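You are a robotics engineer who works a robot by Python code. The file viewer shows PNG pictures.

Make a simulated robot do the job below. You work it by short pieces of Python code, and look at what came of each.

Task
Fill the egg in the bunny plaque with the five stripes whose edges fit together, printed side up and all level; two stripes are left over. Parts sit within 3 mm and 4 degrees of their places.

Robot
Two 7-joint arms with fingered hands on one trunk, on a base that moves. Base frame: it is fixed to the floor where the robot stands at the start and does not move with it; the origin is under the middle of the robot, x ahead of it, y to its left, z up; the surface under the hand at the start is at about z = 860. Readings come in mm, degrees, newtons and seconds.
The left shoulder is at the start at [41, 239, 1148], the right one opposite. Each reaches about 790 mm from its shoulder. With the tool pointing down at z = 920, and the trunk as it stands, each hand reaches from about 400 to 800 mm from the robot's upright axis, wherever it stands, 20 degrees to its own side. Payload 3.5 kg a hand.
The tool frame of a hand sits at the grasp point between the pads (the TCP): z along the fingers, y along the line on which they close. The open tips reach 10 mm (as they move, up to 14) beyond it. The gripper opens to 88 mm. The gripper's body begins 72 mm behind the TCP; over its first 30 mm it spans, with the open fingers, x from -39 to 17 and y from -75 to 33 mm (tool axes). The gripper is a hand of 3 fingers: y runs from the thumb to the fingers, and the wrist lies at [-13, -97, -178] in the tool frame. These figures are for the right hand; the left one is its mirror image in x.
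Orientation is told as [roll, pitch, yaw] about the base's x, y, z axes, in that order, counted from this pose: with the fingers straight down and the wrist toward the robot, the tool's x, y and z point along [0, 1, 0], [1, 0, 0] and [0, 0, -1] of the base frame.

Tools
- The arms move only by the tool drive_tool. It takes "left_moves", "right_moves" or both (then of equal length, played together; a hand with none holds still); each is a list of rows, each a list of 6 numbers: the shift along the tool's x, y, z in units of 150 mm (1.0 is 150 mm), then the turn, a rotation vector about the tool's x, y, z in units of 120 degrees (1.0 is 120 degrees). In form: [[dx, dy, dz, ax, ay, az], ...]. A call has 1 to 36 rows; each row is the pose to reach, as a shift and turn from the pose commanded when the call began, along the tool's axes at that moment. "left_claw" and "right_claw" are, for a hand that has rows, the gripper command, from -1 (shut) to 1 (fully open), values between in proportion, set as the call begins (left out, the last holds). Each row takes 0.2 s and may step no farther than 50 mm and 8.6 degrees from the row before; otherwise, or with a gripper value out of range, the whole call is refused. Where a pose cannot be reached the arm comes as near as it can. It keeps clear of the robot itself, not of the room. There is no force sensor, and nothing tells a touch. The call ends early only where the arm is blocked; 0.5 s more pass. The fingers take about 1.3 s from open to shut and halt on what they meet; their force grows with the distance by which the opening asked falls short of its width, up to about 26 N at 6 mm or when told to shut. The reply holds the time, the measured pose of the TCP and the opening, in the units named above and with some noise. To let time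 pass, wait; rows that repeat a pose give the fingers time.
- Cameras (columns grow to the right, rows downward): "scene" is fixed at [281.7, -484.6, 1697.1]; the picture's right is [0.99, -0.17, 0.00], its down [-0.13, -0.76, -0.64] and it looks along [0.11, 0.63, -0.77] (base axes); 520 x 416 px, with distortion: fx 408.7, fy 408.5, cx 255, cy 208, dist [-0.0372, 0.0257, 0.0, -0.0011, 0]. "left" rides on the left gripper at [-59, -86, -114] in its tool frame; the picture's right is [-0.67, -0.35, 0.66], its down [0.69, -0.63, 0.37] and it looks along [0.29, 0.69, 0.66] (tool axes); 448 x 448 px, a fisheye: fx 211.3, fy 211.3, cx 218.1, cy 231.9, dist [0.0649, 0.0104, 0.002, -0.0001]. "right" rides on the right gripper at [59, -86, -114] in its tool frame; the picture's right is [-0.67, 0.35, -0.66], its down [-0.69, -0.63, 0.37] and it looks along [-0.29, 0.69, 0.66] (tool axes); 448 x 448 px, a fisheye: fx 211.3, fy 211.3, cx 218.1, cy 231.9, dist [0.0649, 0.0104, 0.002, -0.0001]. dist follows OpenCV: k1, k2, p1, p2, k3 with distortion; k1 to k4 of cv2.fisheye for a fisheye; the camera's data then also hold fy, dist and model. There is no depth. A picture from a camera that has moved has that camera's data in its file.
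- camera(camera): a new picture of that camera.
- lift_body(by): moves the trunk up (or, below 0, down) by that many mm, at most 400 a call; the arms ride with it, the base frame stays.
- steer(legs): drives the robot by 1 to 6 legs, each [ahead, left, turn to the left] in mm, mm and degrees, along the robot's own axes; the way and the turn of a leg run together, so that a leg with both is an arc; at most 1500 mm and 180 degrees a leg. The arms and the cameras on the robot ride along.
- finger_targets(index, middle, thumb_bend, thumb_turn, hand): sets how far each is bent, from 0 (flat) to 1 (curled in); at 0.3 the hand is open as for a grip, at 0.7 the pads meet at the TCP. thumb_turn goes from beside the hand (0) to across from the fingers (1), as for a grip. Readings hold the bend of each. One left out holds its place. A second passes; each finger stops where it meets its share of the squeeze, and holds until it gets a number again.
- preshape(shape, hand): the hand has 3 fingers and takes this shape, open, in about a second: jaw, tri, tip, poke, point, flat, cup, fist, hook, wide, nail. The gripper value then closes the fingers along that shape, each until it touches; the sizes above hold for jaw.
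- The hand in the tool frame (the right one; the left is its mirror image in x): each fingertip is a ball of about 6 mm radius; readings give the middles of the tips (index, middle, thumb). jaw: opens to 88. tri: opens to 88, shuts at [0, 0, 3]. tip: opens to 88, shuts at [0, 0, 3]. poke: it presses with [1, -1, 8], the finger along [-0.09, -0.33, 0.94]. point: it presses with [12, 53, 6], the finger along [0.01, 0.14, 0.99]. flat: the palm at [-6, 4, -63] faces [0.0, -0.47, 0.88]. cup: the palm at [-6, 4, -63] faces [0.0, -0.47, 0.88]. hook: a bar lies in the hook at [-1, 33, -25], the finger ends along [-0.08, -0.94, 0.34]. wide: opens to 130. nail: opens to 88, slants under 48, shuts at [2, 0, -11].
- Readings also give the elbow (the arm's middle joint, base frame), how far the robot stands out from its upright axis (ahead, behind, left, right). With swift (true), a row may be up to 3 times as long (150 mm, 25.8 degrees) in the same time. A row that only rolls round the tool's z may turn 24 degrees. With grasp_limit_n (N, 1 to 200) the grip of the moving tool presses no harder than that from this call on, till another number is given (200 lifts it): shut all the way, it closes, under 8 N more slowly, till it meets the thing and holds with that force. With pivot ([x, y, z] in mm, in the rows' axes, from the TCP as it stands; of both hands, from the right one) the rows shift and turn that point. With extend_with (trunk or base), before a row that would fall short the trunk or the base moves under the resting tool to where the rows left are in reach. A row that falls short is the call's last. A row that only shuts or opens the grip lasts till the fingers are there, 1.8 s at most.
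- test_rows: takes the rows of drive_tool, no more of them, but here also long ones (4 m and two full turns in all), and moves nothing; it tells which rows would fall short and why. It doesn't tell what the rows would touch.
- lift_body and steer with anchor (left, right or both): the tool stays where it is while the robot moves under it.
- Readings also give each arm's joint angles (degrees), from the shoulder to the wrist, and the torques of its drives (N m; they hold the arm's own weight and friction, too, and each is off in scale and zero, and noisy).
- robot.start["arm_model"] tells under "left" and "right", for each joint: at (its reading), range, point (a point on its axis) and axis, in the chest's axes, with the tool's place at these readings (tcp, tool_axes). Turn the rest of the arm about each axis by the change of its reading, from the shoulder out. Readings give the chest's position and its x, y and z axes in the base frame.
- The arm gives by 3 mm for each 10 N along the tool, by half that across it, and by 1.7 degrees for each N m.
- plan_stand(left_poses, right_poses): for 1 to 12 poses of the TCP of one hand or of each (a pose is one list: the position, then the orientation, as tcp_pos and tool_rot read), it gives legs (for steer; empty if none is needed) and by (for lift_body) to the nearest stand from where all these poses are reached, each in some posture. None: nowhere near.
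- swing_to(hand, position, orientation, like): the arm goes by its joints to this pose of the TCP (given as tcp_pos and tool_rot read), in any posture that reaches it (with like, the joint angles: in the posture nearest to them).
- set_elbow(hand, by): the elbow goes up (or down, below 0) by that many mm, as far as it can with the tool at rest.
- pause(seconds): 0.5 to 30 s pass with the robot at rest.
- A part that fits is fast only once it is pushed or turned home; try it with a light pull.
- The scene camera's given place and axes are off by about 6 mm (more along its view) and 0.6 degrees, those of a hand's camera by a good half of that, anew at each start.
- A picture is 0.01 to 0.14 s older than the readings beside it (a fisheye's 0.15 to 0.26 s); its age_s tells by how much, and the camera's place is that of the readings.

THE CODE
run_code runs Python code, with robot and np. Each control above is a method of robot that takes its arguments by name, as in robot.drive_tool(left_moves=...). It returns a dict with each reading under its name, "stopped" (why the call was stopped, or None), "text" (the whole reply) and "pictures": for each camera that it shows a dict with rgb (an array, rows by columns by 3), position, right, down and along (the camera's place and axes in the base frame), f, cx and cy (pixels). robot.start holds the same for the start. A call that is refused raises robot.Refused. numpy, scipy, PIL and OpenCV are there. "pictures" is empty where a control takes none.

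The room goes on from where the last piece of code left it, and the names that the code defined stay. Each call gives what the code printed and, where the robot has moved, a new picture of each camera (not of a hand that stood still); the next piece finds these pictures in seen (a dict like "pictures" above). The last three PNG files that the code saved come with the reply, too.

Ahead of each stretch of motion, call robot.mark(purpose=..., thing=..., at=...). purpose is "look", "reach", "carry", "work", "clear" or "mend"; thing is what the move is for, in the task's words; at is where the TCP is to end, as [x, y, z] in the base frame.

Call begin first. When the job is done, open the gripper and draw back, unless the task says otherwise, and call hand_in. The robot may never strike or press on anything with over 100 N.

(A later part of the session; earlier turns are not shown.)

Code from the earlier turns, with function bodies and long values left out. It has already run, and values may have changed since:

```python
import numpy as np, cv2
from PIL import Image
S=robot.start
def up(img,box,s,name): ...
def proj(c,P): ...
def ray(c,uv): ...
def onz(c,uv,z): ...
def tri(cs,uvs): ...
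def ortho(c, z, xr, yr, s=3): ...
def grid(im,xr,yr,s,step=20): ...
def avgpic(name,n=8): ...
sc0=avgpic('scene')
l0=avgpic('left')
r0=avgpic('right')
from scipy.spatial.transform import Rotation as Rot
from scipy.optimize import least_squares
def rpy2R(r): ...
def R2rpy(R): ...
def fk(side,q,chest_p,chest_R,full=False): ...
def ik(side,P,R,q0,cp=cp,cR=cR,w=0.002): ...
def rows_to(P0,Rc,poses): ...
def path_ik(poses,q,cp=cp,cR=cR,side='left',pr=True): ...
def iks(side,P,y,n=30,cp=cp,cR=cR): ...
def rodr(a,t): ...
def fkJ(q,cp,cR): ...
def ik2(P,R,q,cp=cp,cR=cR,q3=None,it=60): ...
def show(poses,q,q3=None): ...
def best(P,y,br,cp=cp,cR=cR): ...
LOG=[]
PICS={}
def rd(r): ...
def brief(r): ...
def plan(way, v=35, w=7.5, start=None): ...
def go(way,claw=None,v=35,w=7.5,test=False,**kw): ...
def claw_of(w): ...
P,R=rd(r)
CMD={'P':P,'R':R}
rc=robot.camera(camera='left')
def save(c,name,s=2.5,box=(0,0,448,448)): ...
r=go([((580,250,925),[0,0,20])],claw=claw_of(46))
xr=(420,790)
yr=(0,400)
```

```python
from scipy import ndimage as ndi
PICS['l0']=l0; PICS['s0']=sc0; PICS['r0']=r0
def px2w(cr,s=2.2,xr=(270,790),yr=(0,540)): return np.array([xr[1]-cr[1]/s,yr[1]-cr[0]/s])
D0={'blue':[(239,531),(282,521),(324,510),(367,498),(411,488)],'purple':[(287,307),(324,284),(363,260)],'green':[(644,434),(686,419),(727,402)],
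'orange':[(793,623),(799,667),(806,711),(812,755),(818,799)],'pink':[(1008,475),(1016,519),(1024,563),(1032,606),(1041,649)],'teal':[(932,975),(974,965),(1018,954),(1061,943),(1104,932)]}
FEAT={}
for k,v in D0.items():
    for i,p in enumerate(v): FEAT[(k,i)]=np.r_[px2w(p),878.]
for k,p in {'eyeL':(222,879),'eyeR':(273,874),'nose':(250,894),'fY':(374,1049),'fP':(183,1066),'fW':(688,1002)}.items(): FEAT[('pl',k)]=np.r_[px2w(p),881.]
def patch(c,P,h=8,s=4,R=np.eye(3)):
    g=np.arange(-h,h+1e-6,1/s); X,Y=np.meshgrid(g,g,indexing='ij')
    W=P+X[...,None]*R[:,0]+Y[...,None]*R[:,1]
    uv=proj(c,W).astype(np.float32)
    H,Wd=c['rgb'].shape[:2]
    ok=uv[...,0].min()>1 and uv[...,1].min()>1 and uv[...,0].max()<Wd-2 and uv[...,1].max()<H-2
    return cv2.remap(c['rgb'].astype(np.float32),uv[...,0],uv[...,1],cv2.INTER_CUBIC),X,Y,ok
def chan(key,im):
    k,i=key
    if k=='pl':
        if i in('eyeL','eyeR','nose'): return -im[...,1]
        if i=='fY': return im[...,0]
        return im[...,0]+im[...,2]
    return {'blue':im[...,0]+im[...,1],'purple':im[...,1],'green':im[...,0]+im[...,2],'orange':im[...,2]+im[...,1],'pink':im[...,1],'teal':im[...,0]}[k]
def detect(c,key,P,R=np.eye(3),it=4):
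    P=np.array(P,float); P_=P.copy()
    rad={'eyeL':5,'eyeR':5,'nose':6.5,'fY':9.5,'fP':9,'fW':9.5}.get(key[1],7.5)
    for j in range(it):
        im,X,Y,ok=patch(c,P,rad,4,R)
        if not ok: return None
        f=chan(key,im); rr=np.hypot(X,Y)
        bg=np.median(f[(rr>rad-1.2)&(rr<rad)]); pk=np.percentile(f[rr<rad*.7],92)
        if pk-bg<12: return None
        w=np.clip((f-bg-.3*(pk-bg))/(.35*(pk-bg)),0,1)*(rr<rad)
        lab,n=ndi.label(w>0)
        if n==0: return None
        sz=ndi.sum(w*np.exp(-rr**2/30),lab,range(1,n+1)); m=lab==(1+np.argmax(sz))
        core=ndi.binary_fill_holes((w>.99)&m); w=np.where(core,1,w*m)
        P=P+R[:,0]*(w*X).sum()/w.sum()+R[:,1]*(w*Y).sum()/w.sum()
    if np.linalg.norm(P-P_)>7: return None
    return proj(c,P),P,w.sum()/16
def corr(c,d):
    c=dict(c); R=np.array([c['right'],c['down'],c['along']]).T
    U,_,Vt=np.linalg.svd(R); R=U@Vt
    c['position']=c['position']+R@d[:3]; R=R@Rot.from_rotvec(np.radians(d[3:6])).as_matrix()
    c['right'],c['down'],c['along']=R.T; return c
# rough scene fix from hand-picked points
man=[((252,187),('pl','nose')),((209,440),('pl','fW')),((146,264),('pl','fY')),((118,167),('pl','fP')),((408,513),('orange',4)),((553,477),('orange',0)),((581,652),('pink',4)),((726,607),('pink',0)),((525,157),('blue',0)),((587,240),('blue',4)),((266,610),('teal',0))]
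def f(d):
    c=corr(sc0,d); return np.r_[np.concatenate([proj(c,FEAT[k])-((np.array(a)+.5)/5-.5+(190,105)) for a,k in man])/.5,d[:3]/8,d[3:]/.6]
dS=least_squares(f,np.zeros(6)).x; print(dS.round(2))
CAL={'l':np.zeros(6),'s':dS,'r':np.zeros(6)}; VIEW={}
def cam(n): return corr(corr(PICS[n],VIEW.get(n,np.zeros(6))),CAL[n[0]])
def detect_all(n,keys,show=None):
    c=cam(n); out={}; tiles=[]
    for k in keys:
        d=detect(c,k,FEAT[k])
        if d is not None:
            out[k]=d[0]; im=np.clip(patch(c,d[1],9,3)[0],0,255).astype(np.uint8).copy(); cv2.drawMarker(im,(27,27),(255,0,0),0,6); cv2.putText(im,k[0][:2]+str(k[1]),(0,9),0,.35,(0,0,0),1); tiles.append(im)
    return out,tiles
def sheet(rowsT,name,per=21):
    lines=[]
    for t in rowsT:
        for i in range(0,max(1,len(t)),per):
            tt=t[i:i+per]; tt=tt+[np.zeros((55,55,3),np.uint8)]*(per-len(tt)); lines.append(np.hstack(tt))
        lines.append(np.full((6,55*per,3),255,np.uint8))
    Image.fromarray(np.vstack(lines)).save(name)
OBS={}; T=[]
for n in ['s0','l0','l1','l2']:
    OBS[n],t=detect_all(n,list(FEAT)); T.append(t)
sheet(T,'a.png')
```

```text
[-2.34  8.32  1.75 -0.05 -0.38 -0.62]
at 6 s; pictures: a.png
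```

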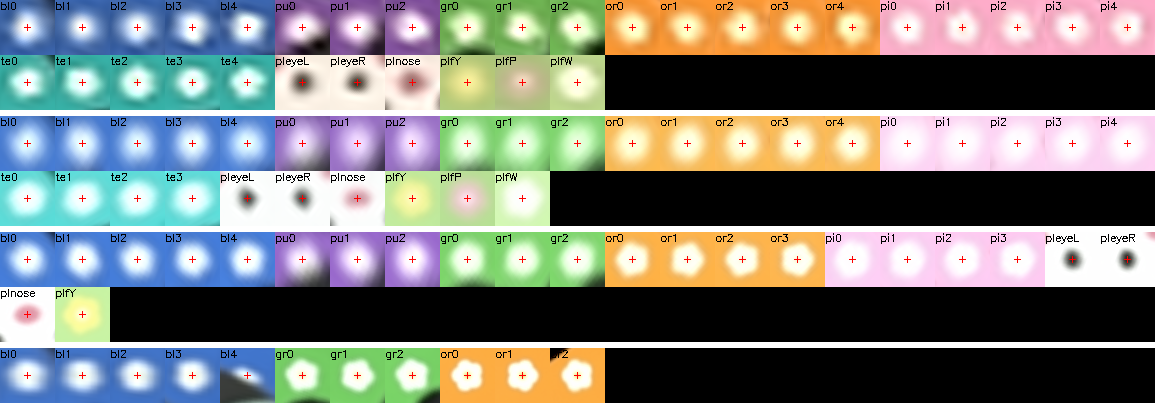

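```python
OBS['l2'].pop(('blue',4),None)
for n in OBS: OBS[n].pop(('purple',0),None)
ZT={'top':878.,'pl':881.}
def zgrp(k): return 'pl' if k[0]=='pl' else 'top'
def BA(names,sig_pose=(0.5,0.12),verbose=True,extra=None):
    keys=sorted({k for n in names for k in OBS[n] if sum(k in OBS[m] for m in names)>=2},key=str)
    ln=[n for n in names if n[0]!='s']; zs=sorted({zgrp(k) for k in keys})
    x0=np.r_[CAL['l'],CAL['s'],np.concatenate([VIEW.get(n,np.zeros(6)) for n in ln]),[ZT[z] for z in zs],np.concatenate([FEAT[k][:2] for k in keys])]
    iz=12+6*len(ln); ip=iz+len(zs); ki={k:i for i,k in enumerate(keys)}; zi=np.array([zs.index(zgrp(k)) for k in keys])
    def f(x,det=False):
        Pw=np.c_[x[ip:].reshape(-1,2),x[iz:ip][zi]]; out=[]; dd={}
        for n in names:
            ks=[k for k in OBS[n] if k in ki]
            c=corr(PICS[n],x[6:12]) if n[0]=='s' else corr(corr(PICS[n],x[12+6*ln.index(n):18+6*ln.index(n)]),x[:6])
            e=proj(c,Pw[[ki[k] for k in ks]])-np.array([OBS[n][k] for k in ks]); out.append(e.ravel()/.15); dd[n]=(ks,e)
        out+= [x[:3]/3.5,x[3:6]/.35,x[6:9]/8,x[9:12]/.6,(x[12:iz].reshape(-1,6)/np.repeat(sig_pose,3)).ravel()]
        if extra: out.append(extra(x))
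        return dd if det else np.concatenate(out)
    s=least_squares(f,x0,loss='soft_l1',f_scale=2.); x=s.x
    sd=np.sqrt(np.diag(np.linalg.inv(s.jac.T@s.jac)))
    CAL['l']=x[:6]; CAL['s']=x[6:12]
    for i,n in enumerate(ln): VIEW[n]=x[12+6*i:18+6*i]
    for i,z in enumerate(zs): ZT[z]=x[iz+i]
    for k,i in ki.items(): FEAT[k]=np.r_[x[ip+2*i:ip+2*i+2],x[iz+zi[i]]]
    for k in FEAT: FEAT[k][2]=ZT[zgrp(k)]
    if verbose:
        print('calL',x[:6].round(2),sd[:6].round(2)); print('calS',x[6:12].round(2),sd[6:12].round(2)); print({z:round(ZT[z],2) for z in zs},sd[iz:ip].round(2))
        for n,(ks,e) in f(x,True).items(): print(n,len(ks),'rms',np.sqrt((e**2).mean()).round(2),'max',np.abs(e).max().round(2),VIEW.get(n,np.zeros(1)).round(2))
BA(['s0','l0','l1','l2'])
for k in FEAT: print(k,FEAT[k].round(1))
def hp(c,z,xr,yr,s=2):
    g=ortho(c,z,xr,yr,s).astype(np.float32).mean(-1); return cv2.GaussianBlur(g,(0,0),1.5)-cv2.GaussianBlur(g,(0,0),6)
for xr,yr in [((630,720),(50,125)),((530,570),(130,215)),((590,650),(110,165))]:
  for a,b in (('l1','l2'),('l0','l2'),('s0','l2')):
    zs=np.arange(854,872,.25); sc=[np.corrcoef(hp(cam(a),z,xr,yr).ravel(),hp(cam(b),z,xr,yr).ravel())[0,1] for z in zs]
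    print(xr,yr,a,b,zs[np.argmax(sc)],round(max(sc),2))
```

```text
calL [ 0.67 -0.05 -1.6  -0.11 -0.11  0.11] [3.04 2.78 2.92 0.14 0.1  0.14]
calS [-5.23  0.63  2.9  -0.32 -0.42 -0.43] [4.58 3.46 4.64 0.08 0.15 0.14]
{'pl': np.float64(885.59), 'top': np.float64(880.68)} [3.4  3.39]
s0 30 rms 0.04 max 0.1 [0.]
l0 30 rms 0.04 max 0.15 [ 0.04 -0.11  0.14 -0.02  0.05 -0.  ]
l1 22 rms 0.03 max 0.08 [-0.05  0.49 -0.06  0.03 -0.    0.05]
l2 10 rms 0.03 max 0.08 [ 0.02 -0.35 -0.12 -0.02 -0.06 -0.04]
('blue', 0) [545.5 430.  880.7]
('blue', 1) [550.3 410.7 880.7]
('blue', 2) [555.3 391.5 880.7]
('blue', 3) [560.1 372.1 880.7]
('blue', 4) [564.9 352.9 880.7]
('purple', 0) [650.5 409.5 880.7]
('purple', 1) [656.9 391.6 880.7]
('purple', 2) [667.4 374.4 880.7]
('green', 0) [588.4 247.6 880.7]
('green', 1) [595.5 229.1 880.7]
('green', 2) [602.7 210.5 880.7]
('orange', 0) [503.4 180.5 880.7]
('orange', 1) [483.6 177.6 880.7]
('orange', 2) [463.9 174.8 880.7]
('orange', 3) [444.2 171.9 880.7]
('orange', 4) [424.4 169.1 880.7]
('pink', 0) [569.5  84.3 880.7]
('pink', 1) [549.9  80.6 880.7]
('pink', 2) [530.2  76.9 880.7]
('pink', 3) [510.7  73.1 880.7]
('pink', 4) [491.1  69.3 880.7]
('teal', 0) [344.1 118.7 880.7]
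('teal', 1) [348.8  99.3 880.7]
('teal', 2) [353.8  80.1 880.7]
('teal', 3) [358.5  60.8 880.7]
('teal', 4) [366.4  38.2 880.7]
('pl', 'eyeL') [386.2 436.6 885.6]
('pl', 'eyeR') [388.6 413.8 885.6]
('pl', 'nose') [379.3 424.3 885.6]
('pl', 'fY') [310.4 368.7 885.6]
('pl', 'fP') [303.  454.  885.6]
('pl', 'fW') [329.6 230.5 885.6]
(630, 720) (50, 125) l1 l2 865.75 0.76
(630, 720) (50, 125) l0 l2 866.25 0.44
(630, 720) (50, 125) s0 l2 866.0 0.64
(530, 570) (130, 215) l1 l2 865.75 0.12
(530, 570) (130, 215) l0 l2 865.75 -0.04
(530, 570) (130, 215) s0 l2 866.75 0.14
(590, 650) (110, 165) l1 l2 866.25 0.82
(590, 650) (110, 165) l0 l2 866.75 0.54
(590, 650) (110, 165) s0 l2 866.0 0.59
at 6 s; pictures: none, as the robot has not moved
```

```python
PICS['l0']['rd']=S; PICS['s0']['rd']=S
def tips_w(r):
    P,R=rd(r); return P+np.array(r['left_fingertips'])@R.T
def ballpts(c,C,rad=6):
    d=C-c['position']; d/=np.linalg.norm(d); a=np.cross(d,[0,0,1.]); a/=np.linalg.norm(a); b=np.cross(d,a)
    t=np.linspace(0,2*np.pi,40)[:,None]; return proj(c,C+rad*(a*np.cos(t)+b*np.sin(t)))
def crop(c,box,s,gamma=1):
    x0,y0,x1,y1=box; im=np.clip(cv2.resize(c['rgb'][y0:y1,x0:x1].astype(np.float32),None,fx=s,fy=s,interpolation=cv2.INTER_CUBIC),0,255)
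    return np.ascontiguousarray((255*(im/255)**gamma).astype(np.uint8))
def draw(im,uv,box,s,col=(255,0,0),closed=True):
    p=((uv-box[:2]+.5)*s-.5); cv2.polylines(im,[np.round(p*8).astype(np.int32)],closed,col,1,cv2.LINE_AA,3)
rowsI=[]
for n in ['l0','l1','l2']:
    c=cam(n); tw=tips_w(PICS[n]['rd']); ims=[]
    for grp in ([0,1],[2]):
        m=proj(c,tw[grp].mean(0)).round().astype(int); box=np.array([m[0]-32,m[1]-22,m[0]+24,m[1]+22])
        im=crop(c,box,9,.7)
        for i in grp: draw(im,ballpts(c,tw[i]),box,9)
        ims.append(im)
    rowsI.append(np.hstack(ims))
Image.fromarray(np.vstack(rowsI)).save('a.png')
ims=[]
for n in ['s0','s2']:
    c=cam(n); tw=tips_w(PICS[n]['rd']); m=proj(c,tw.mean(0)).round().astype(int); box=np.array([m[0]-32,m[1]-40,m[0]+32,m[1]+16])
    im=crop(c,box,10,.7)
    for i in range(3): draw(im,ballpts(c,tw[i]),box,10)
    ims.append(im)
Image.fromarray(np.hstack(ims)).save('b.png')
```

```text
at 6 s; pictures: a.png, b.png
```

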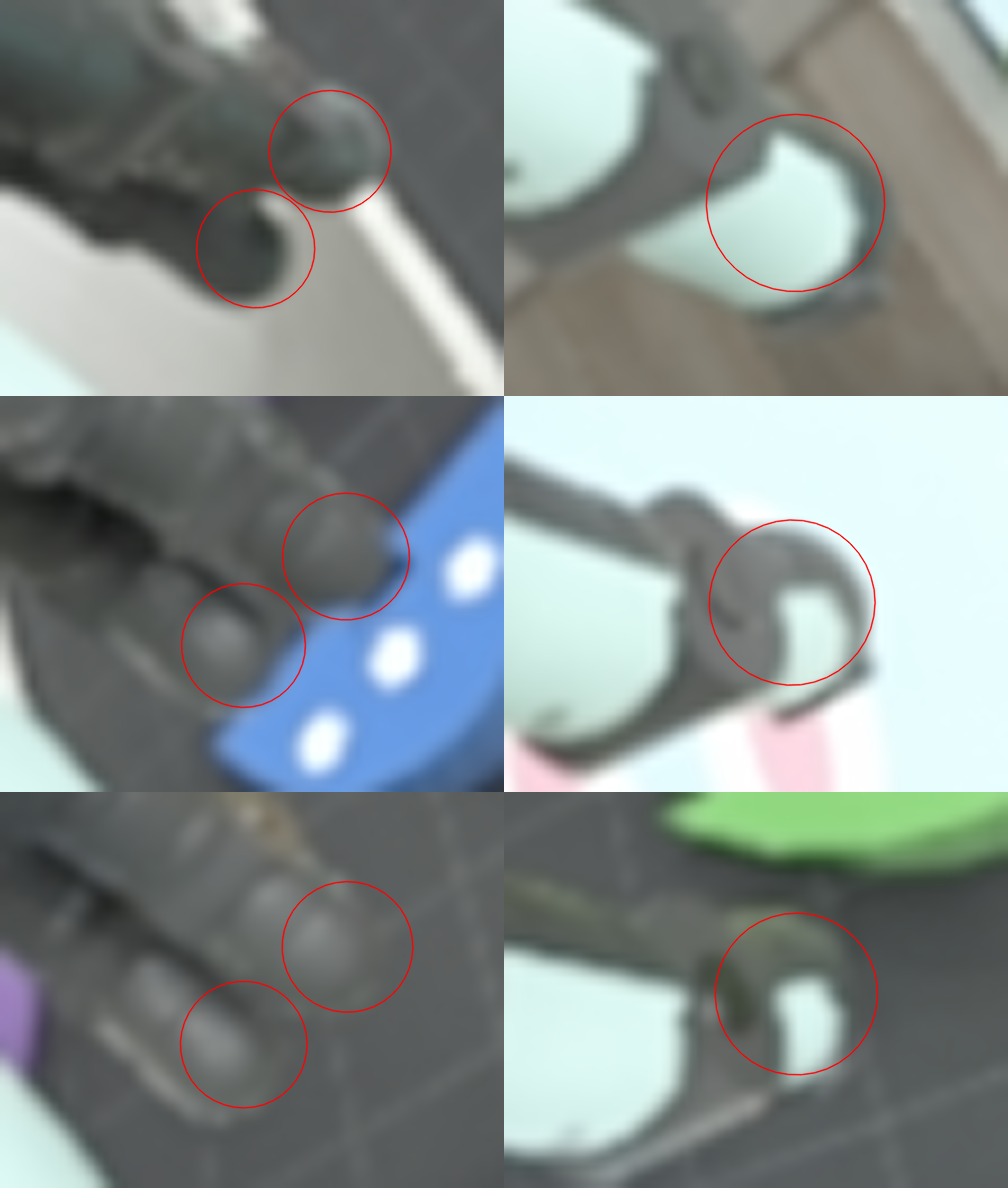

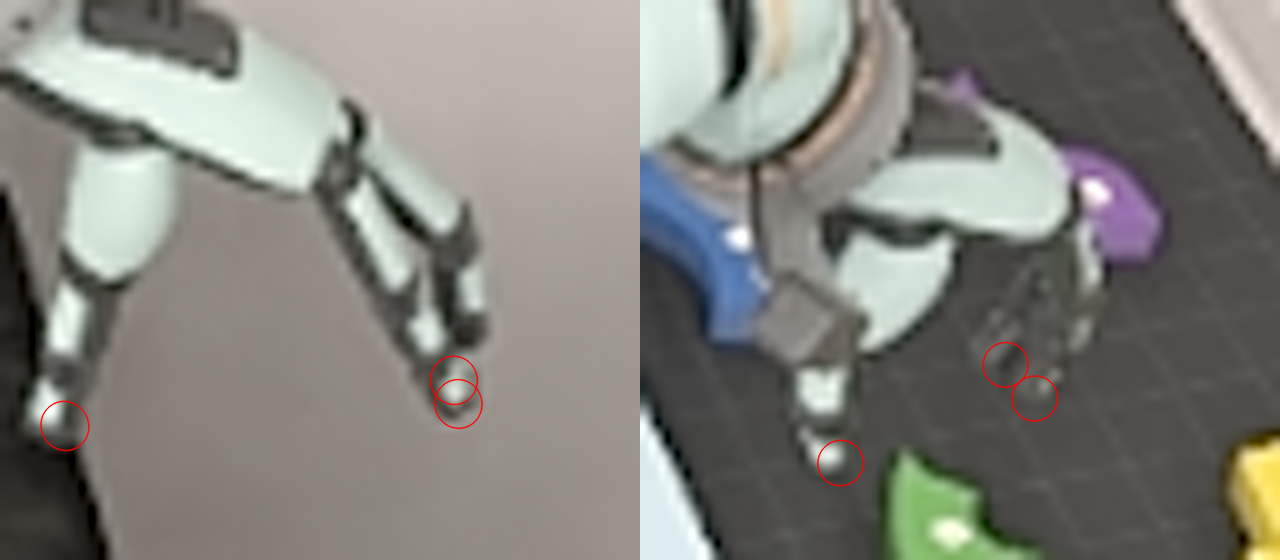

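```python
def rect(c,O,th,z,ur,vr,s=6,Rm=None):
    # local frame: v = egg up (angle th from +x), u = right
    t=np.radians(th); ev=np.array([np.cos(t),np.sin(t),0]); eu=np.array([np.sin(t),-np.cos(t),0])
    if Rm is not None: eu,ev=Rm[:,0],Rm[:,1]
    us=np.arange(ur[0],ur[1],1/s); vs=np.arange(vr[1],vr[0],-1/s); V,U=np.meshgrid(vs,us,indexing='ij')
    W=np.r_[O[:2],z]+U[...,None]*eu+V[...,None]*ev
    uv=proj(c,W).astype(np.float32)
    return np.clip(cv2.remap(c['rgb'].astype(np.float32),uv[...,0],uv[...,1],cv2.INTER_CUBIC),0,255)
def ticks(im,ur,vr,s,step=10):
    im=np.ascontiguousarray(im.astype(np.uint8))
    for u in range(int(np.ceil(ur[0]/step)*step),int(ur[1])+1,step):
        x=int(round((u-ur[0])*s)); cv2.line(im,(x,0),(x,7),(255,0,0),1); cv2.putText(im,str(u),(x-10,18),0,.35,(255,60,60),1)
    for v in range(int(np.ceil(vr[0]/step)*step),int(vr[1])+1,step):
        y=int(round((vr[1]-v)*s)); cv2.line(im,(0,y),(7,y),(255,0,0),1); cv2.putText(im,str(v),(9,y+4),0,.35,(255,60,60),1)
    return im
e=FEAT[('pl','eyeR')]-FEAT[('pl','eyeL')]; print('eye angle',np.degrees(np.arctan2(e[0],-e[1])))
def frame_from_dots(name,flip):
    ks=[k for k in FEAT if k[0]==name and k not in [('purple',0),('teal',4)]]; Pp=np.array([FEAT[k][:2] for k in ks]); ii=np.array([k[1] for k in ks],float)
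    mid=1 if name in('green','purple') else 2
    A=np.c_[np.ones(len(ii)),ii-mid]; co=np.linalg.lstsq(A,Pp,rcond=None)[0]; d=co[1]*(-1 if flip else 1)
    return co[0],np.degrees(np.arctan2(d[0],-d[1])),np.linalg.norm(d)
PF={}
for nm,fl in [('green',0),('pink',0),('orange',0),('blue',1),('teal',1),('purple',1)]:
    PF[nm]=frame_from_dots(nm,fl); print(nm,PF[nm])
EO=np.array([410.,308.]); ETH=6.
ur=(-72,72); vr=(-90,90)
Image.fromarray(ticks(rect(cam('l1'),EO,ETH,ZT['pl'],ur,vr,6),ur,vr,6)).save('a.png')
PF['yellow']=(np.array([692.,206.]),180.,0)
ur=(-70,70); vr=(-32,32)
def T_(n,nm,s=4.4): return ticks(rect(cam(n),PF[nm][0],PF[nm][1],ZT['top'],ur,vr,s),ur,vr,s)
Image.fromarray(np.vstack([np.hstack([T_(a,nm),T_(b,nm)]) for nm,a,b in [('purple','l1','s0'),('blue','l1','s0'),('teal','l0','s0')]])).save('b.png')
Image.fromarray(np.vstack([np.hstack([T_(a,nm),T_(b,nm)]) for nm,a,b in [('yellow','l2','s0'),('pink','l0','s0'),('green','l2','s0'),('orange','l0','s0')]])).save('c.png')
```

```text
eye angle 5.994803280188941
green (array([595.52932631, 229.0596987 ]), np.float64(21.061535229076224), np.float64(19.862762395089163))
pink (array([530.2979378 ,  76.83228472]), np.float64(-79.12639105888066), np.float64(19.96118321861142))
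orange (array([463.89183371, 174.75636662]), np.float64(-81.83512747860235), np.float64(19.94638326444148))
blue (array([555.21891128, 391.43287797]), np.float64(-165.85090123802752), np.float64(19.893259304078278))
teal (array([353.69713091,  80.0662239 ]), np.float64(-166.01930748778307), np.float64(19.878658514678282))
purple (array([656.88887072, 391.55750842]), np.float64(-148.52835952778258), np.float64(20.073411177281454))
at 6 s; pictures: a.png, b.png, c.png
```

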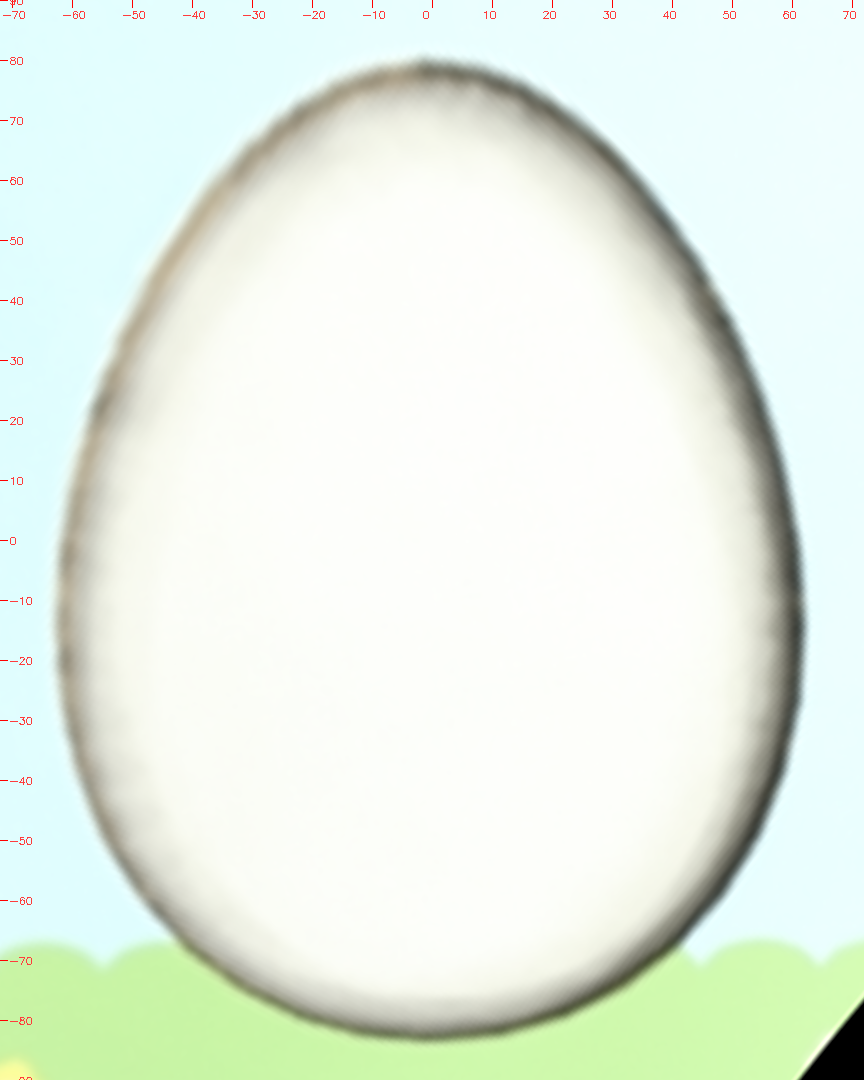

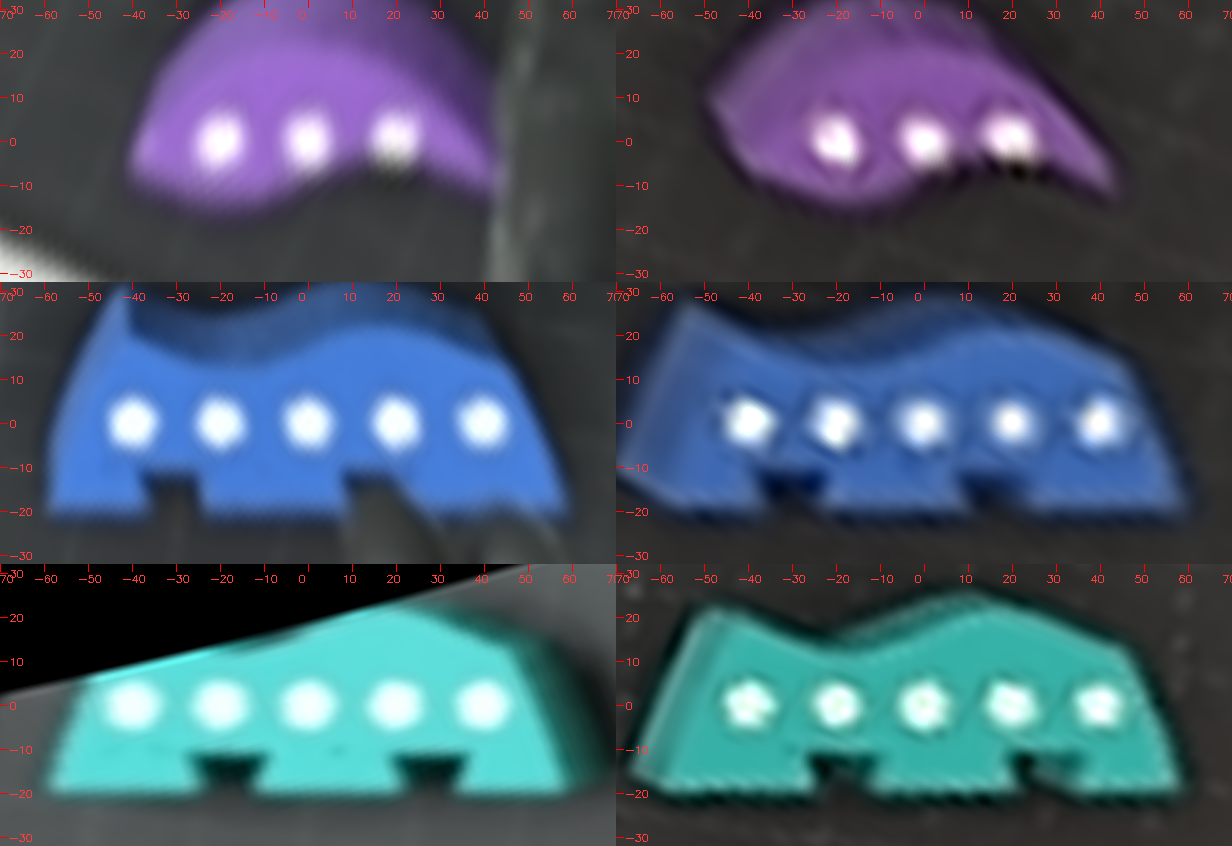

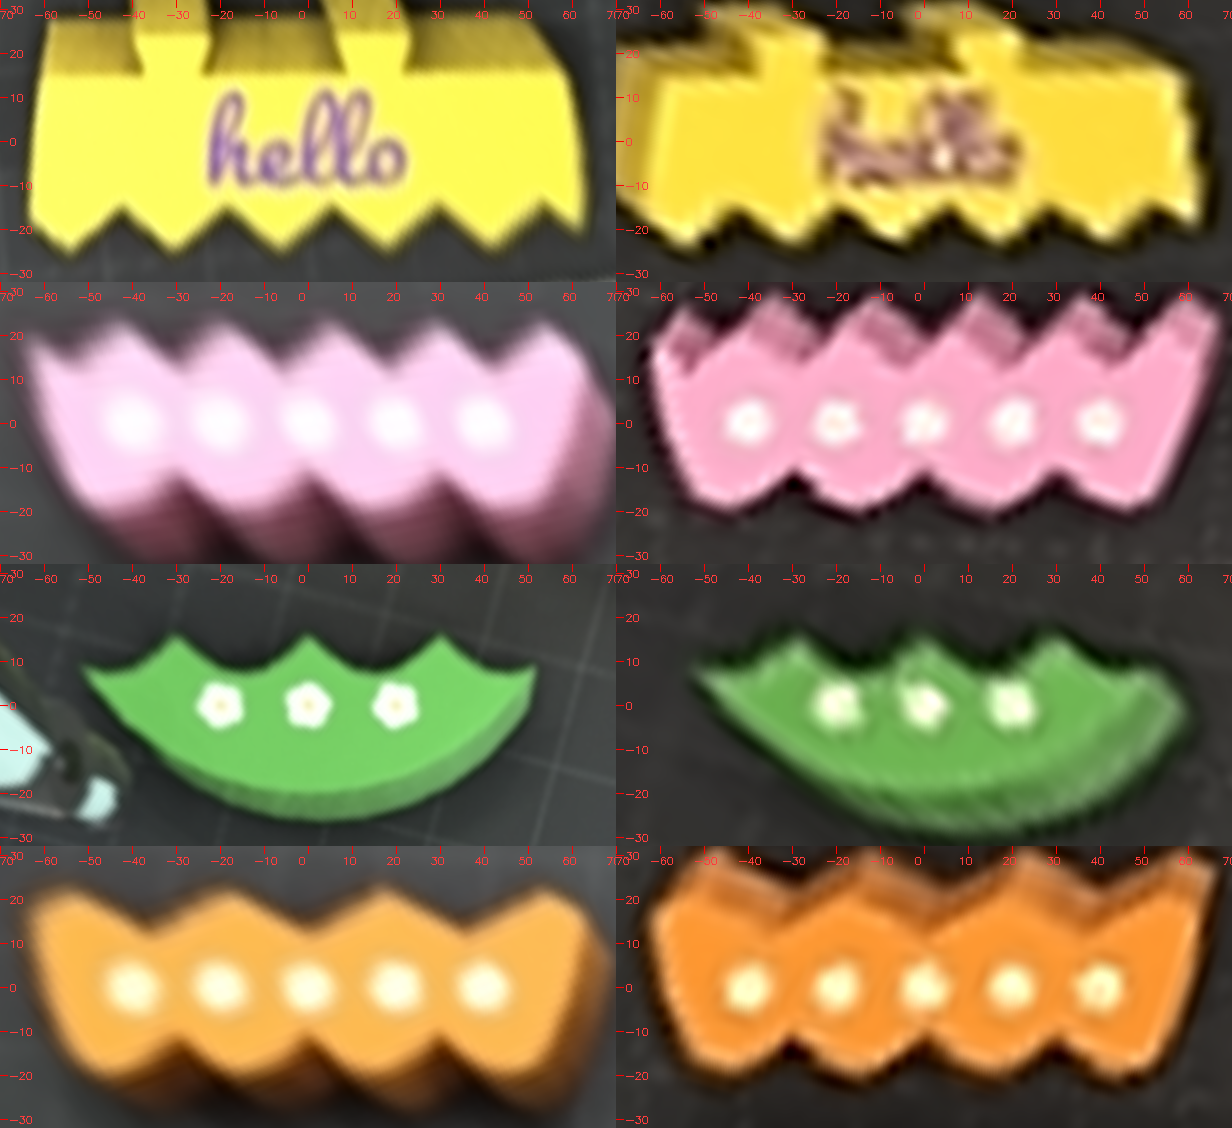

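```python
def l2w(O,th,uv,z):
    t=np.radians(th); ev=np.array([np.cos(t),np.sin(t),0]); eu=np.array([np.sin(t),-np.cos(t),0]); uv=np.asarray(uv,float)
    return np.r_[O[:2],z]+uv[...,0,None]*eu+uv[...,1,None]*ev
def w2l(O,th,P):
    t=np.radians(th); d=np.asarray(P)[...,:2]-O[:2]
    return np.stack([d@[np.sin(t),-np.cos(t)],d@[np.cos(t),np.sin(t)]],-1)
def samp(c,W):
    uv=proj(c,W).astype(np.float32)
    return cv2.remap(c['rgb'].astype(np.float32),uv[...,0],uv[...,1],cv2.INTER_CUBIC)
def egg(t,a=61.5,b=81.5,k=.18): return np.stack([a*np.cos(t)*(1-k*np.sin(t)),b*np.sin(t)],-1)
tt=np.linspace(0,2*np.pi,180,endpoint=False)
def normals(p):
    d=np.roll(p,-1,0)-np.roll(p,1,0); n=np.c_[d[:,1],-d[:,0]]; return n/np.linalg.norm(n,axis=1,keepdims=True)
pe=egg(tt)+[0,-1.7]; ne=normals(pe); ds=np.arange(-14,8,.1)
ims=[]
for n in ['l1','l0','s0','l2']:
    im=samp(cam(n),l2w(EO,ETH,pe[None]+ds[:,None,None]*ne[None],ZT['pl']))
    im=np.ascontiguousarray(cv2.resize(np.clip(im,0,255).astype(np.uint8),None,fx=6,fy=1.2,interpolation=cv2.INTER_LINEAR))
    cv2.line(im,(0,168),(1080,168),(255,0,0),1); cv2.putText(im,n,(5,15),0,.5,(255,0,0),1); ims.append(im)
Image.fromarray(np.vstack(ims)).save('a.png')
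for n,i in [('l2',60),('l2',70),('l2',75),('s0',90),('s0',80),('s0',0),('l1',45),('l1',90),('l1',0),('l0',0),('l0',90),('l0',135)]:
    c=cam(n); pr=samp(c,l2w(EO,ETH,pe[i]+np.arange(-9,5,1.)[None,:,None]*ne[i],ZT['pl']))[0]
    Pw=l2w(EO,ETH,pe[i],ZT['pl']); nw=l2w(EO,ETH,pe[i]+ne[i],ZT['pl'])-Pw; d=Pw-c['position']
    print(n,i,'slope',round(d@nw/-d[2],2),pr[:,2].round().astype(int))
```

```text
l2 60 slope 0.65 [223 219 213 206 194 174 152 134 131 161 209 248 254 255]
l2 70 slope 0.91 [211 207 200 186 170 147 133 126 140 168 215 247 256 255]
l2 75 slope 1.02 [216 209 197 174 145 130 121 124 135 179 221 248 254 255]
s0 90 slope 1.06 [192 181 167 154 143 132 126 125 132 149 168 191 210 225]
s0 80 slope 1.06 [195 185 173 157 137 114  98  90 100 122 155 190 215 229]
s0 0 slope -0.84 [208 207 206 206 205 204 203 204 209 216 223 230 235 239]
l1 45 slope 0.59 [222 216 206 194 179 159 128 106 120 176 235 257 255 255]
l1 90 slope 0.42 [233 228 221 211 199 185 171 152 135 161 217 251 255 255]
l1 0 slope 0.2 [221 213 202 182 153 117  90  71  92 195 257 255 255 254]
l0 0 slope 0.48 [211 202 192 172 152 128 112 123 155 203 238 256 257 255]
l0 90 slope 0.06 [231 230 228 226 222 214 205 197 197 211 229 247 253 253]
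l0 135 slope -0.31 [235 232 230 228 227 219 209 193 182 177 177 176 174 171]
at 6 s; pictures: a.png
```

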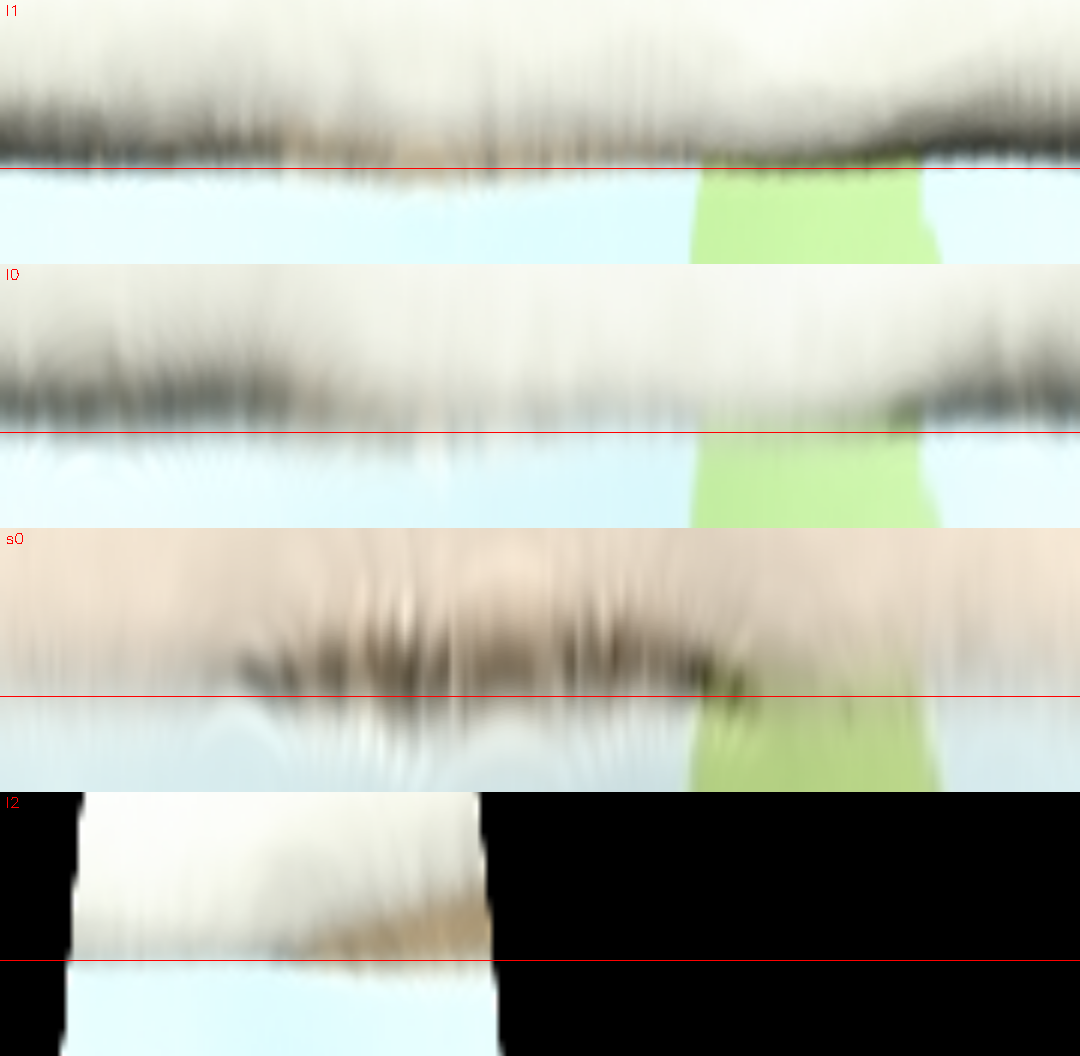

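```python
def prof(n,nm,u,vs,z=None):
    c=cam(n); uv=np.stack([np.full_like(vs,u),vs],-1)[None]
    return samp(c,l2w(PF[nm][0],PF[nm][1],uv,z or ZT['top']))[0]
for n,nm,u,vs in [('l2','green',15,np.arange(4,13,.5)),('l1','green',15,np.arange(3,14,.5)),('s0','green',15,np.arange(2,14,.5)),('l2','green',0,np.arange(-24,-15,.5)),('l1','blue',-8,np.arange(-25,-14,.5)),('l0','blue',-8,np.arange(-25,-14,.5)),('s0','blue',-8,np.arange(-25,-14,.5)),('l2','yellow',-7,np.arange(12,20,.5))]:
    p=prof(n,nm,u,vs); ch={'green':1,'blue':2,'yellow':1}[nm]
    print(n,nm,u,' '.join('%.1f:%d'%(v,x) for v,x in zip(vs,p[:,ch])))
ur=(-70,70); vr=(-30,30)
Image.fromarray(np.vstack([ticks(rect(cam('l2'),PF[nm][0],PF[nm][1],ZT['top'],ur,vr,8),ur,vr,8) for nm in ['green','yellow']])).save('a.png')
```

```text
l2 green 15 4.0:205 4.5:204 5.0:204 5.5:201 6.0:185 6.5:165 7.0:140 7.5:98 8.0:71 8.5:52 9.0:38 9.5:36 10.0:38 10.5:40 11.0:42 11.5:44 12.0:48 12.5:50
l1 green 15 3.0:229 3.5:224 4.0:217 4.5:207 5.0:198 5.5:191 6.0:178 6.5:162 7.0:147 7.5:135 8.0:118 8.5:98 9.0:85 9.5:74 10.0:63 10.5:56 11.0:53 11.5:53 12.0:53 12.5:53 13.0:55 13.5:56
s0 green 15 2.0:219 2.5:214 3.0:212 3.5:210 4.0:205 4.5:197 5.0:182 5.5:165 6.0:144 6.5:125 7.0:104 7.5:82 8.0:66 8.5:53 9.0:40 9.5:30 10.0:26 10.5:25 11.0:26 11.5:29 12.0:32 12.5:35 13.0:38 13.5:40
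l2 green 0 -24.0:138 -23.5:140 -23.0:141 -22.5:142 -22.0:144 -21.5:147 -21.0:153 -20.5:163 -20.0:178 -19.5:189 -19.0:201 -18.5:206 -18.0:207 -17.5:207 -17.0:207 -16.5:207 -16.0:207 -15.5:207
l1 blue -8 -25.0:57 -24.5:59 -24.0:63 -23.5:67 -23.0:72 -22.5:78 -22.0:86 -21.5:96 -21.0:113 -20.5:127 -20.0:139 -19.5:151 -19.0:160 -18.5:172 -18.0:186 -17.5:196 -17.0:203 -16.5:208 -16.0:210 -15.5:213 -15.0:215 -14.5:217
l0 blue -8 -25.0:70 -24.5:75 -24.0:81 -23.5:88 -23.0:96 -22.5:103 -22.0:109 -21.5:116 -21.0:126 -20.5:137 -20.0:146 -19.5:156 -19.0:163 -18.5:170 -18.0:177 -17.5:182 -17.0:189 -16.5:196 -16.0:202 -15.5:205 -15.0:207 -14.5:209
s0 blue -8 -25.0:44 -24.5:44 -24.0:45 -23.5:47 -23.0:50 -22.5:54 -22.0:58 -21.5:65 -21.0:72 -20.5:84 -20.0:98 -19.5:113 -19.0:125 -18.5:136 -18.0:146 -17.5:155 -17.0:164 -16.5:172 -16.0:176 -15.5:177 -15.0:178 -14.5:177
l2 yellow -7 12.0:253 12.5:254 13.0:254 13.5:251 14.0:246 14.5:237 15.0:220 15.5:204 16.0:190 16.5:177 17.0:169 17.5:166 18.0:164 18.5:161 19.0:161 19.5:159
at 6 s; pictures: a.png
```

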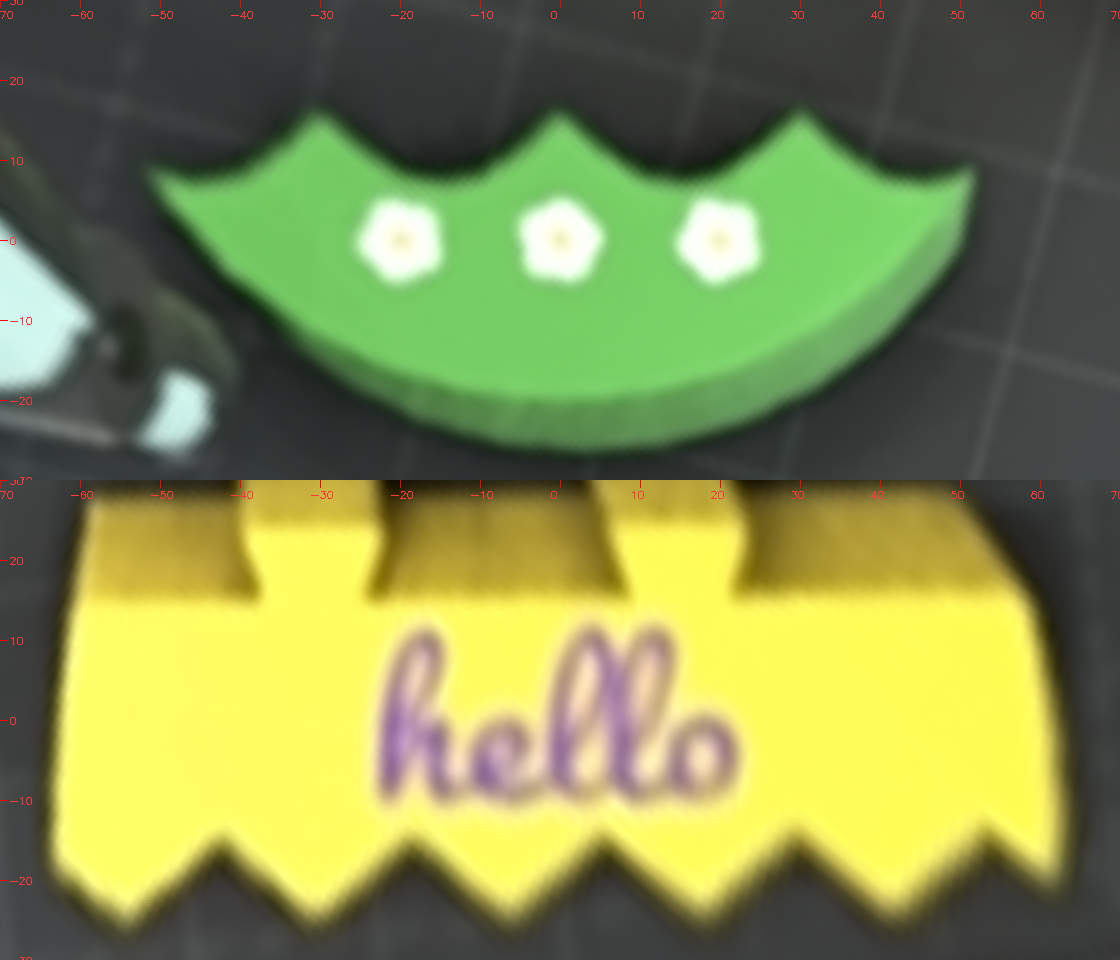

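```python
G=l2w(PF['green'][0],PF['green'][1],[2,-4],880.2)+[.5,.2,0]; print(G)
r=go([(G+[0,0,18],[0,0,21],20),(G,[0,0,21],9)])
def snap(n,r,k=6):
    PICS[n]=avgpic('left' if n[0]=='l' else 'scene',k); PICS[n]['rd']=r; return cam(n)
def tipview(n,name,s=6,box=None,extra=None):
    c=cam(n); tw=tips_w(PICS[n]['rd']); box=np.array(box or [140,160,340,360]); im=crop(c,box,s,.8)
    for i in range(3): draw(im,ballpts(c,tw[i]),box,s)
    if extra is not None:
        for e in extra: draw(im,proj(c,e),box,s,(0,0,255))
    Image.fromarray(im).save(name)
c=snap('l3',r); tipview('l3','a.png')
print(w2l(PF['green'][0],PF['green'][1],tips_w(r)).round(1),tips_w(r)[:,2].round(1))
for i in range(3):
    d=detect(c,('green',i),FEAT[('green',i)]); print(i,d and (d[1]-FEAT[('green',i)]).round(2))
```

```text
[593.0152871  225.95582709 880.2       ]
t 7.4 stop None tcp [592.0, 225.5, 881.7] [0.2, -0.2, 20.9] open 46.3 tips [[-5.1, 28.9, 3.0], [9.4, 29.8, 3.3], [0.4, -30.2, 3.2]] q [43.0, 31.0, -38.5, 76.1, 41.2, -85.8, 85.6] chest [-13.1, -0.7, 1250.1]
  cmd [593.  226.  880.2] [ 0.  0. 21.] rows 4
[[  7.2  24.3]
 [ -7.3  25.3]
 [  1.6 -34.8]] [878.8 878.5 878.4]
0 [-0.03 -5.55  0.  ]
1 [-0.16 -5.33  0.  ]
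2 [-0.41 -4.82  0.  ]
at 7 s; pictures: scene, left, a.png
```

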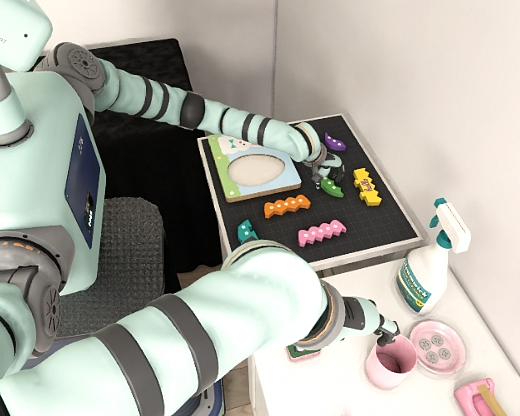

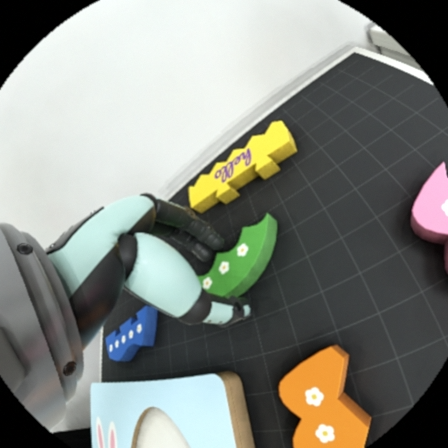

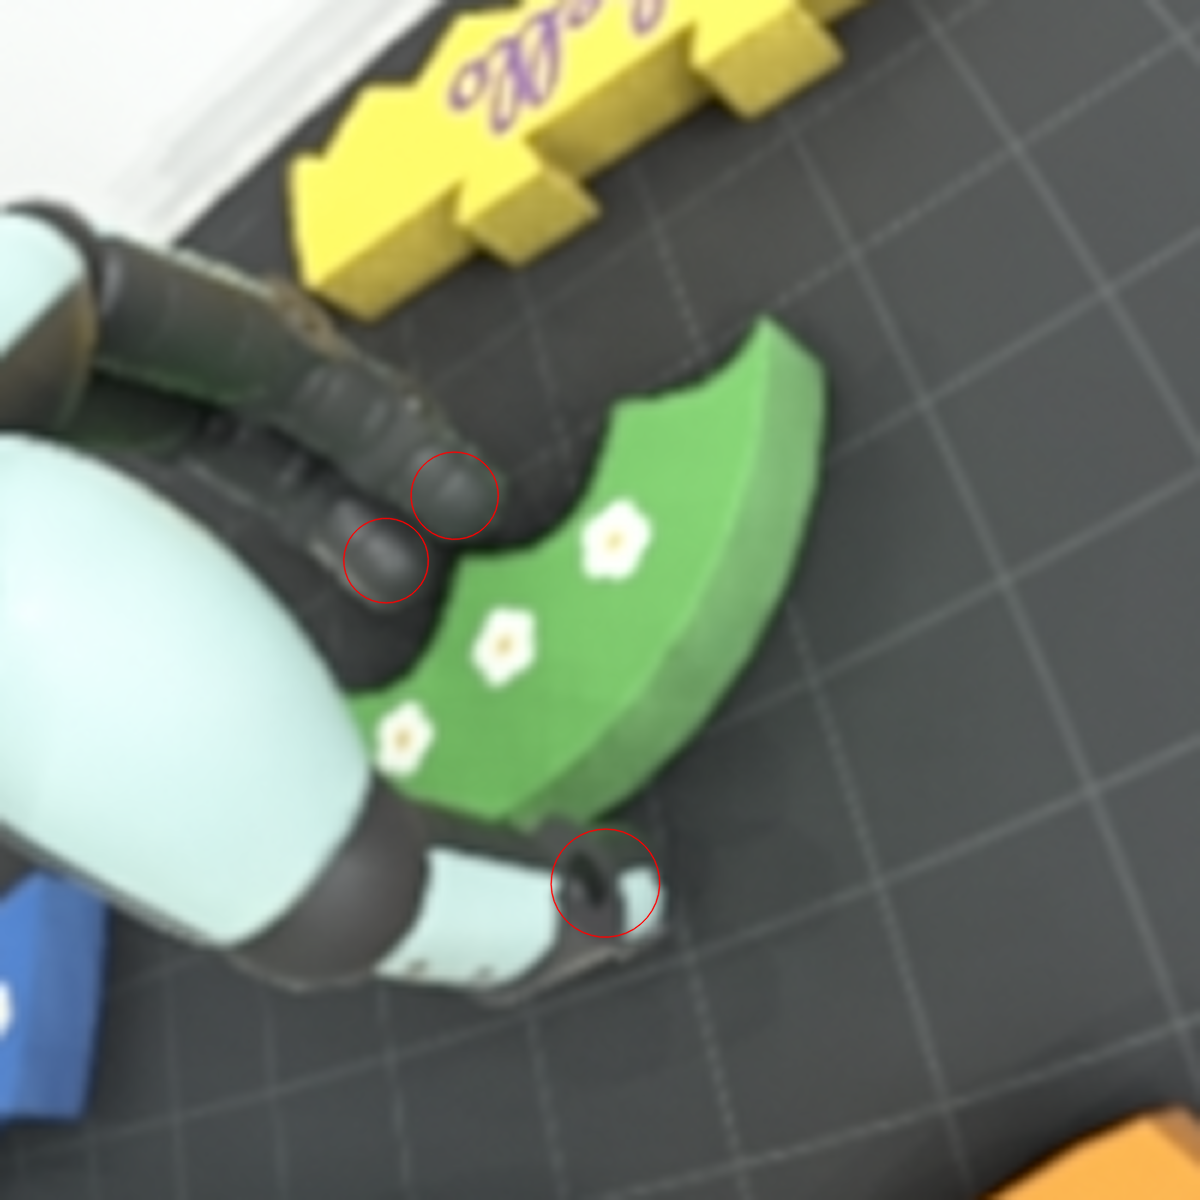

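```python
for k in FEAT:
    if k[0] in('orange','blue','green'):
        d=detect(c,k,FEAT[k]); 
        if d: print(k,(d[1]-FEAT[k]).round(2),d[2].round(0))
for n in ['l0','l1','l2','l3']:
    P,R=rd(PICS[n]['rd']); print(n,(R.T@(PICS[n]['position']-P)).round(2),(R.T@PICS[n]['along']).round(3),PICS[n]['position'])
print(r['pictures']['left']['position'],r['text'])
xr=(430,760); yr=(80,400)
a=ortho(cam('l3'),ZT['top'],xr,yr,3); b=ortho(cam('l2'),ZT['top'],xr,yr,3)
Image.fromarray(grid((a*.5+b*.5).astype(np.uint8),xr,yr,3,50)).save('a.png')
```

```text
('green', 0) [-0.03 -5.55  0.  ] 72.0
('green', 1) [-0.16 -5.33  0.  ] 72.0
('green', 2) [-0.41 -4.82  0.  ] 74.0
('orange', 0) [ 2.13 -3.92  0.  ] 72.0
l0 [ -60.45  -85.69 -113.79] [0.287 0.695 0.659] [ 223.6  356.6 1200.3]
l1 [ -60.62  -85.57 -114.84] [0.286 0.694 0.661] [ 365.5  279.2 1102.1]
l2 [ -59.21  -85.67 -114.71] [0.285 0.695 0.661] [ 518.9  164.2 1039.4]
l3 [ -61.6   -85.9  -113.12] [0.285 0.693 0.662] [533.5 136.8 994.3]
Traceback (most recent call last):
  File "code20", line 8, in <module>
    print(r['pictures']['left']['position'],r['text'])
          ~~~~~~~~~~~~~^^^^^^^^
KeyError: 'left'
at 7 s; pictures: none, as the robot has not moved
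```

```python
print(r['pictures'].keys(), r['text'])
print('seen',seen.keys(), seen['left']['position'],seen['left']['age_s'])
def chk(p):
    c=corr(p,CAL['l']); d=detect(c,('green',1),FEAT[('green',1)]); return p['position'],p['along'],p['right'],p['age_s'],d[0].round(2),(d[1]-FEAT[('green',1)]).round(2)
print(chk(seen['left']))
for i in range(4): print(chk(robot.camera(camera='left')['pictures']['left']))
xr=(430,760); yr=(80,400)
a=ortho(cam('l3'),ZT['top'],xr,yr,3); b=ortho(cam('l2'),ZT['top'],xr,yr,3)
Image.fromarray(grid((a*.5+b*.5).astype(np.uint8),xr,yr,3,50)).save('a.png')
```

```text
dict_keys([]) t: 7.4
left_tcp_pos: [592.0, 225.5, 881.7]
left_tool_rot: [0.2, -0.2, 20.9]
left_opening: 46.3
left_shape: jaw
left_bend: [0.49, 0.49, 0.51, 1.0]
left_fingertips: [[-5.1, 28.9, 3.0], [9.4, 29.8, 3.3], [0.4, -30.2, 3.2]]
left_joint angles: [43.0, 31.0, -38.5, 76.1, 41.2, -85.8, 85.6]
left_joint torques: [19.1, 3.86, 4.1, 3.41, -0.37, 0.03, 0.02]
left_elbow: [249.5, 349.8, 1068.4]
right_tcp_pos: [411.4, -318.3, 1209.3]
right_tool_rot: [-0.1, 0.2, 0.0]
right_opening: 87.4
right_shape: jaw
right_bend: [0.3, 0.3, 0.3, 0.97]
right_fingertips: [[5.2, 48.1, 1.8], [-9.9, 50.1, 3.5], [0.5, -49.7, 1.4]]
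right_joint angles: [-1.7, 132.4, 12.1, 122.5, -91.2, 51.3, -146.4]
right_joint torques: [5.6, 9.15, 3.15, -3.4, -0.24, -0.22, -0.14]
right_elbow: [65.2, -461.3, 1456.1]
left joints allow a turn about the tool's z of: [100.0, -70.0]
trunk travel left (down, up): [-325.0, 130.0]
robot x, y, heading: [2.8, -1.4, 0.0]
stands out: [644.0, 230.0, 428.0, 537.0]
chest position: [-13.1, -0.7, 1250.1]
chest axes: [[0.9989, 0.0, -0.0474], [0.0, 1.0, 0.0004], [0.0474, -0.0004, 0.9989]]
seen dict_keys(['scene', 'right', 'left']) [533.5 136.8 994.3] 0.181
(array([533.5, 136.8, 994.3]), array([ 0.5471,  0.5165, -0.6588]), array([-0.0861, -0.7481, -0.658 ]), 0.181, array([223.64, 266.95]), array([-0.16, -5.33,  0.  ]))
(array([533.5, 136.8, 994.3]), array([ 0.5471,  0.5165, -0.6588]), array([-0.0861, -0.7481, -0.658 ]), 0.181, array([223.63, 266.96]), array([-0.16, -5.33,  0.  ]))
(array([533.5, 136.8, 994.3]), array([ 0.5471,  0.5165, -0.6588]), array([-0.0861, -0.7481, -0.658 ]), 0.181, array([223.64, 266.95]), array([-0.16, -5.33,  0.  ]))
(array([533.5, 136.8, 994.3]), array([ 0.5471,  0.5165, -0.6588]), array([-0.0861, -0.7481, -0.658 ]), 0.181, array([223.64, 266.95]), array([-0.16, -5.33,  0.  ]))
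(array([533.5, 136.8, 994.3]), array([ 0.5471,  0.5165, -0.6588]), array([-0.0861, -0.7481, -0.658 ]), 0.181, array([223.63, 266.95]), array([-0.15, -5.33,  0.  ]))
at 7 s; pictures: a.png
```

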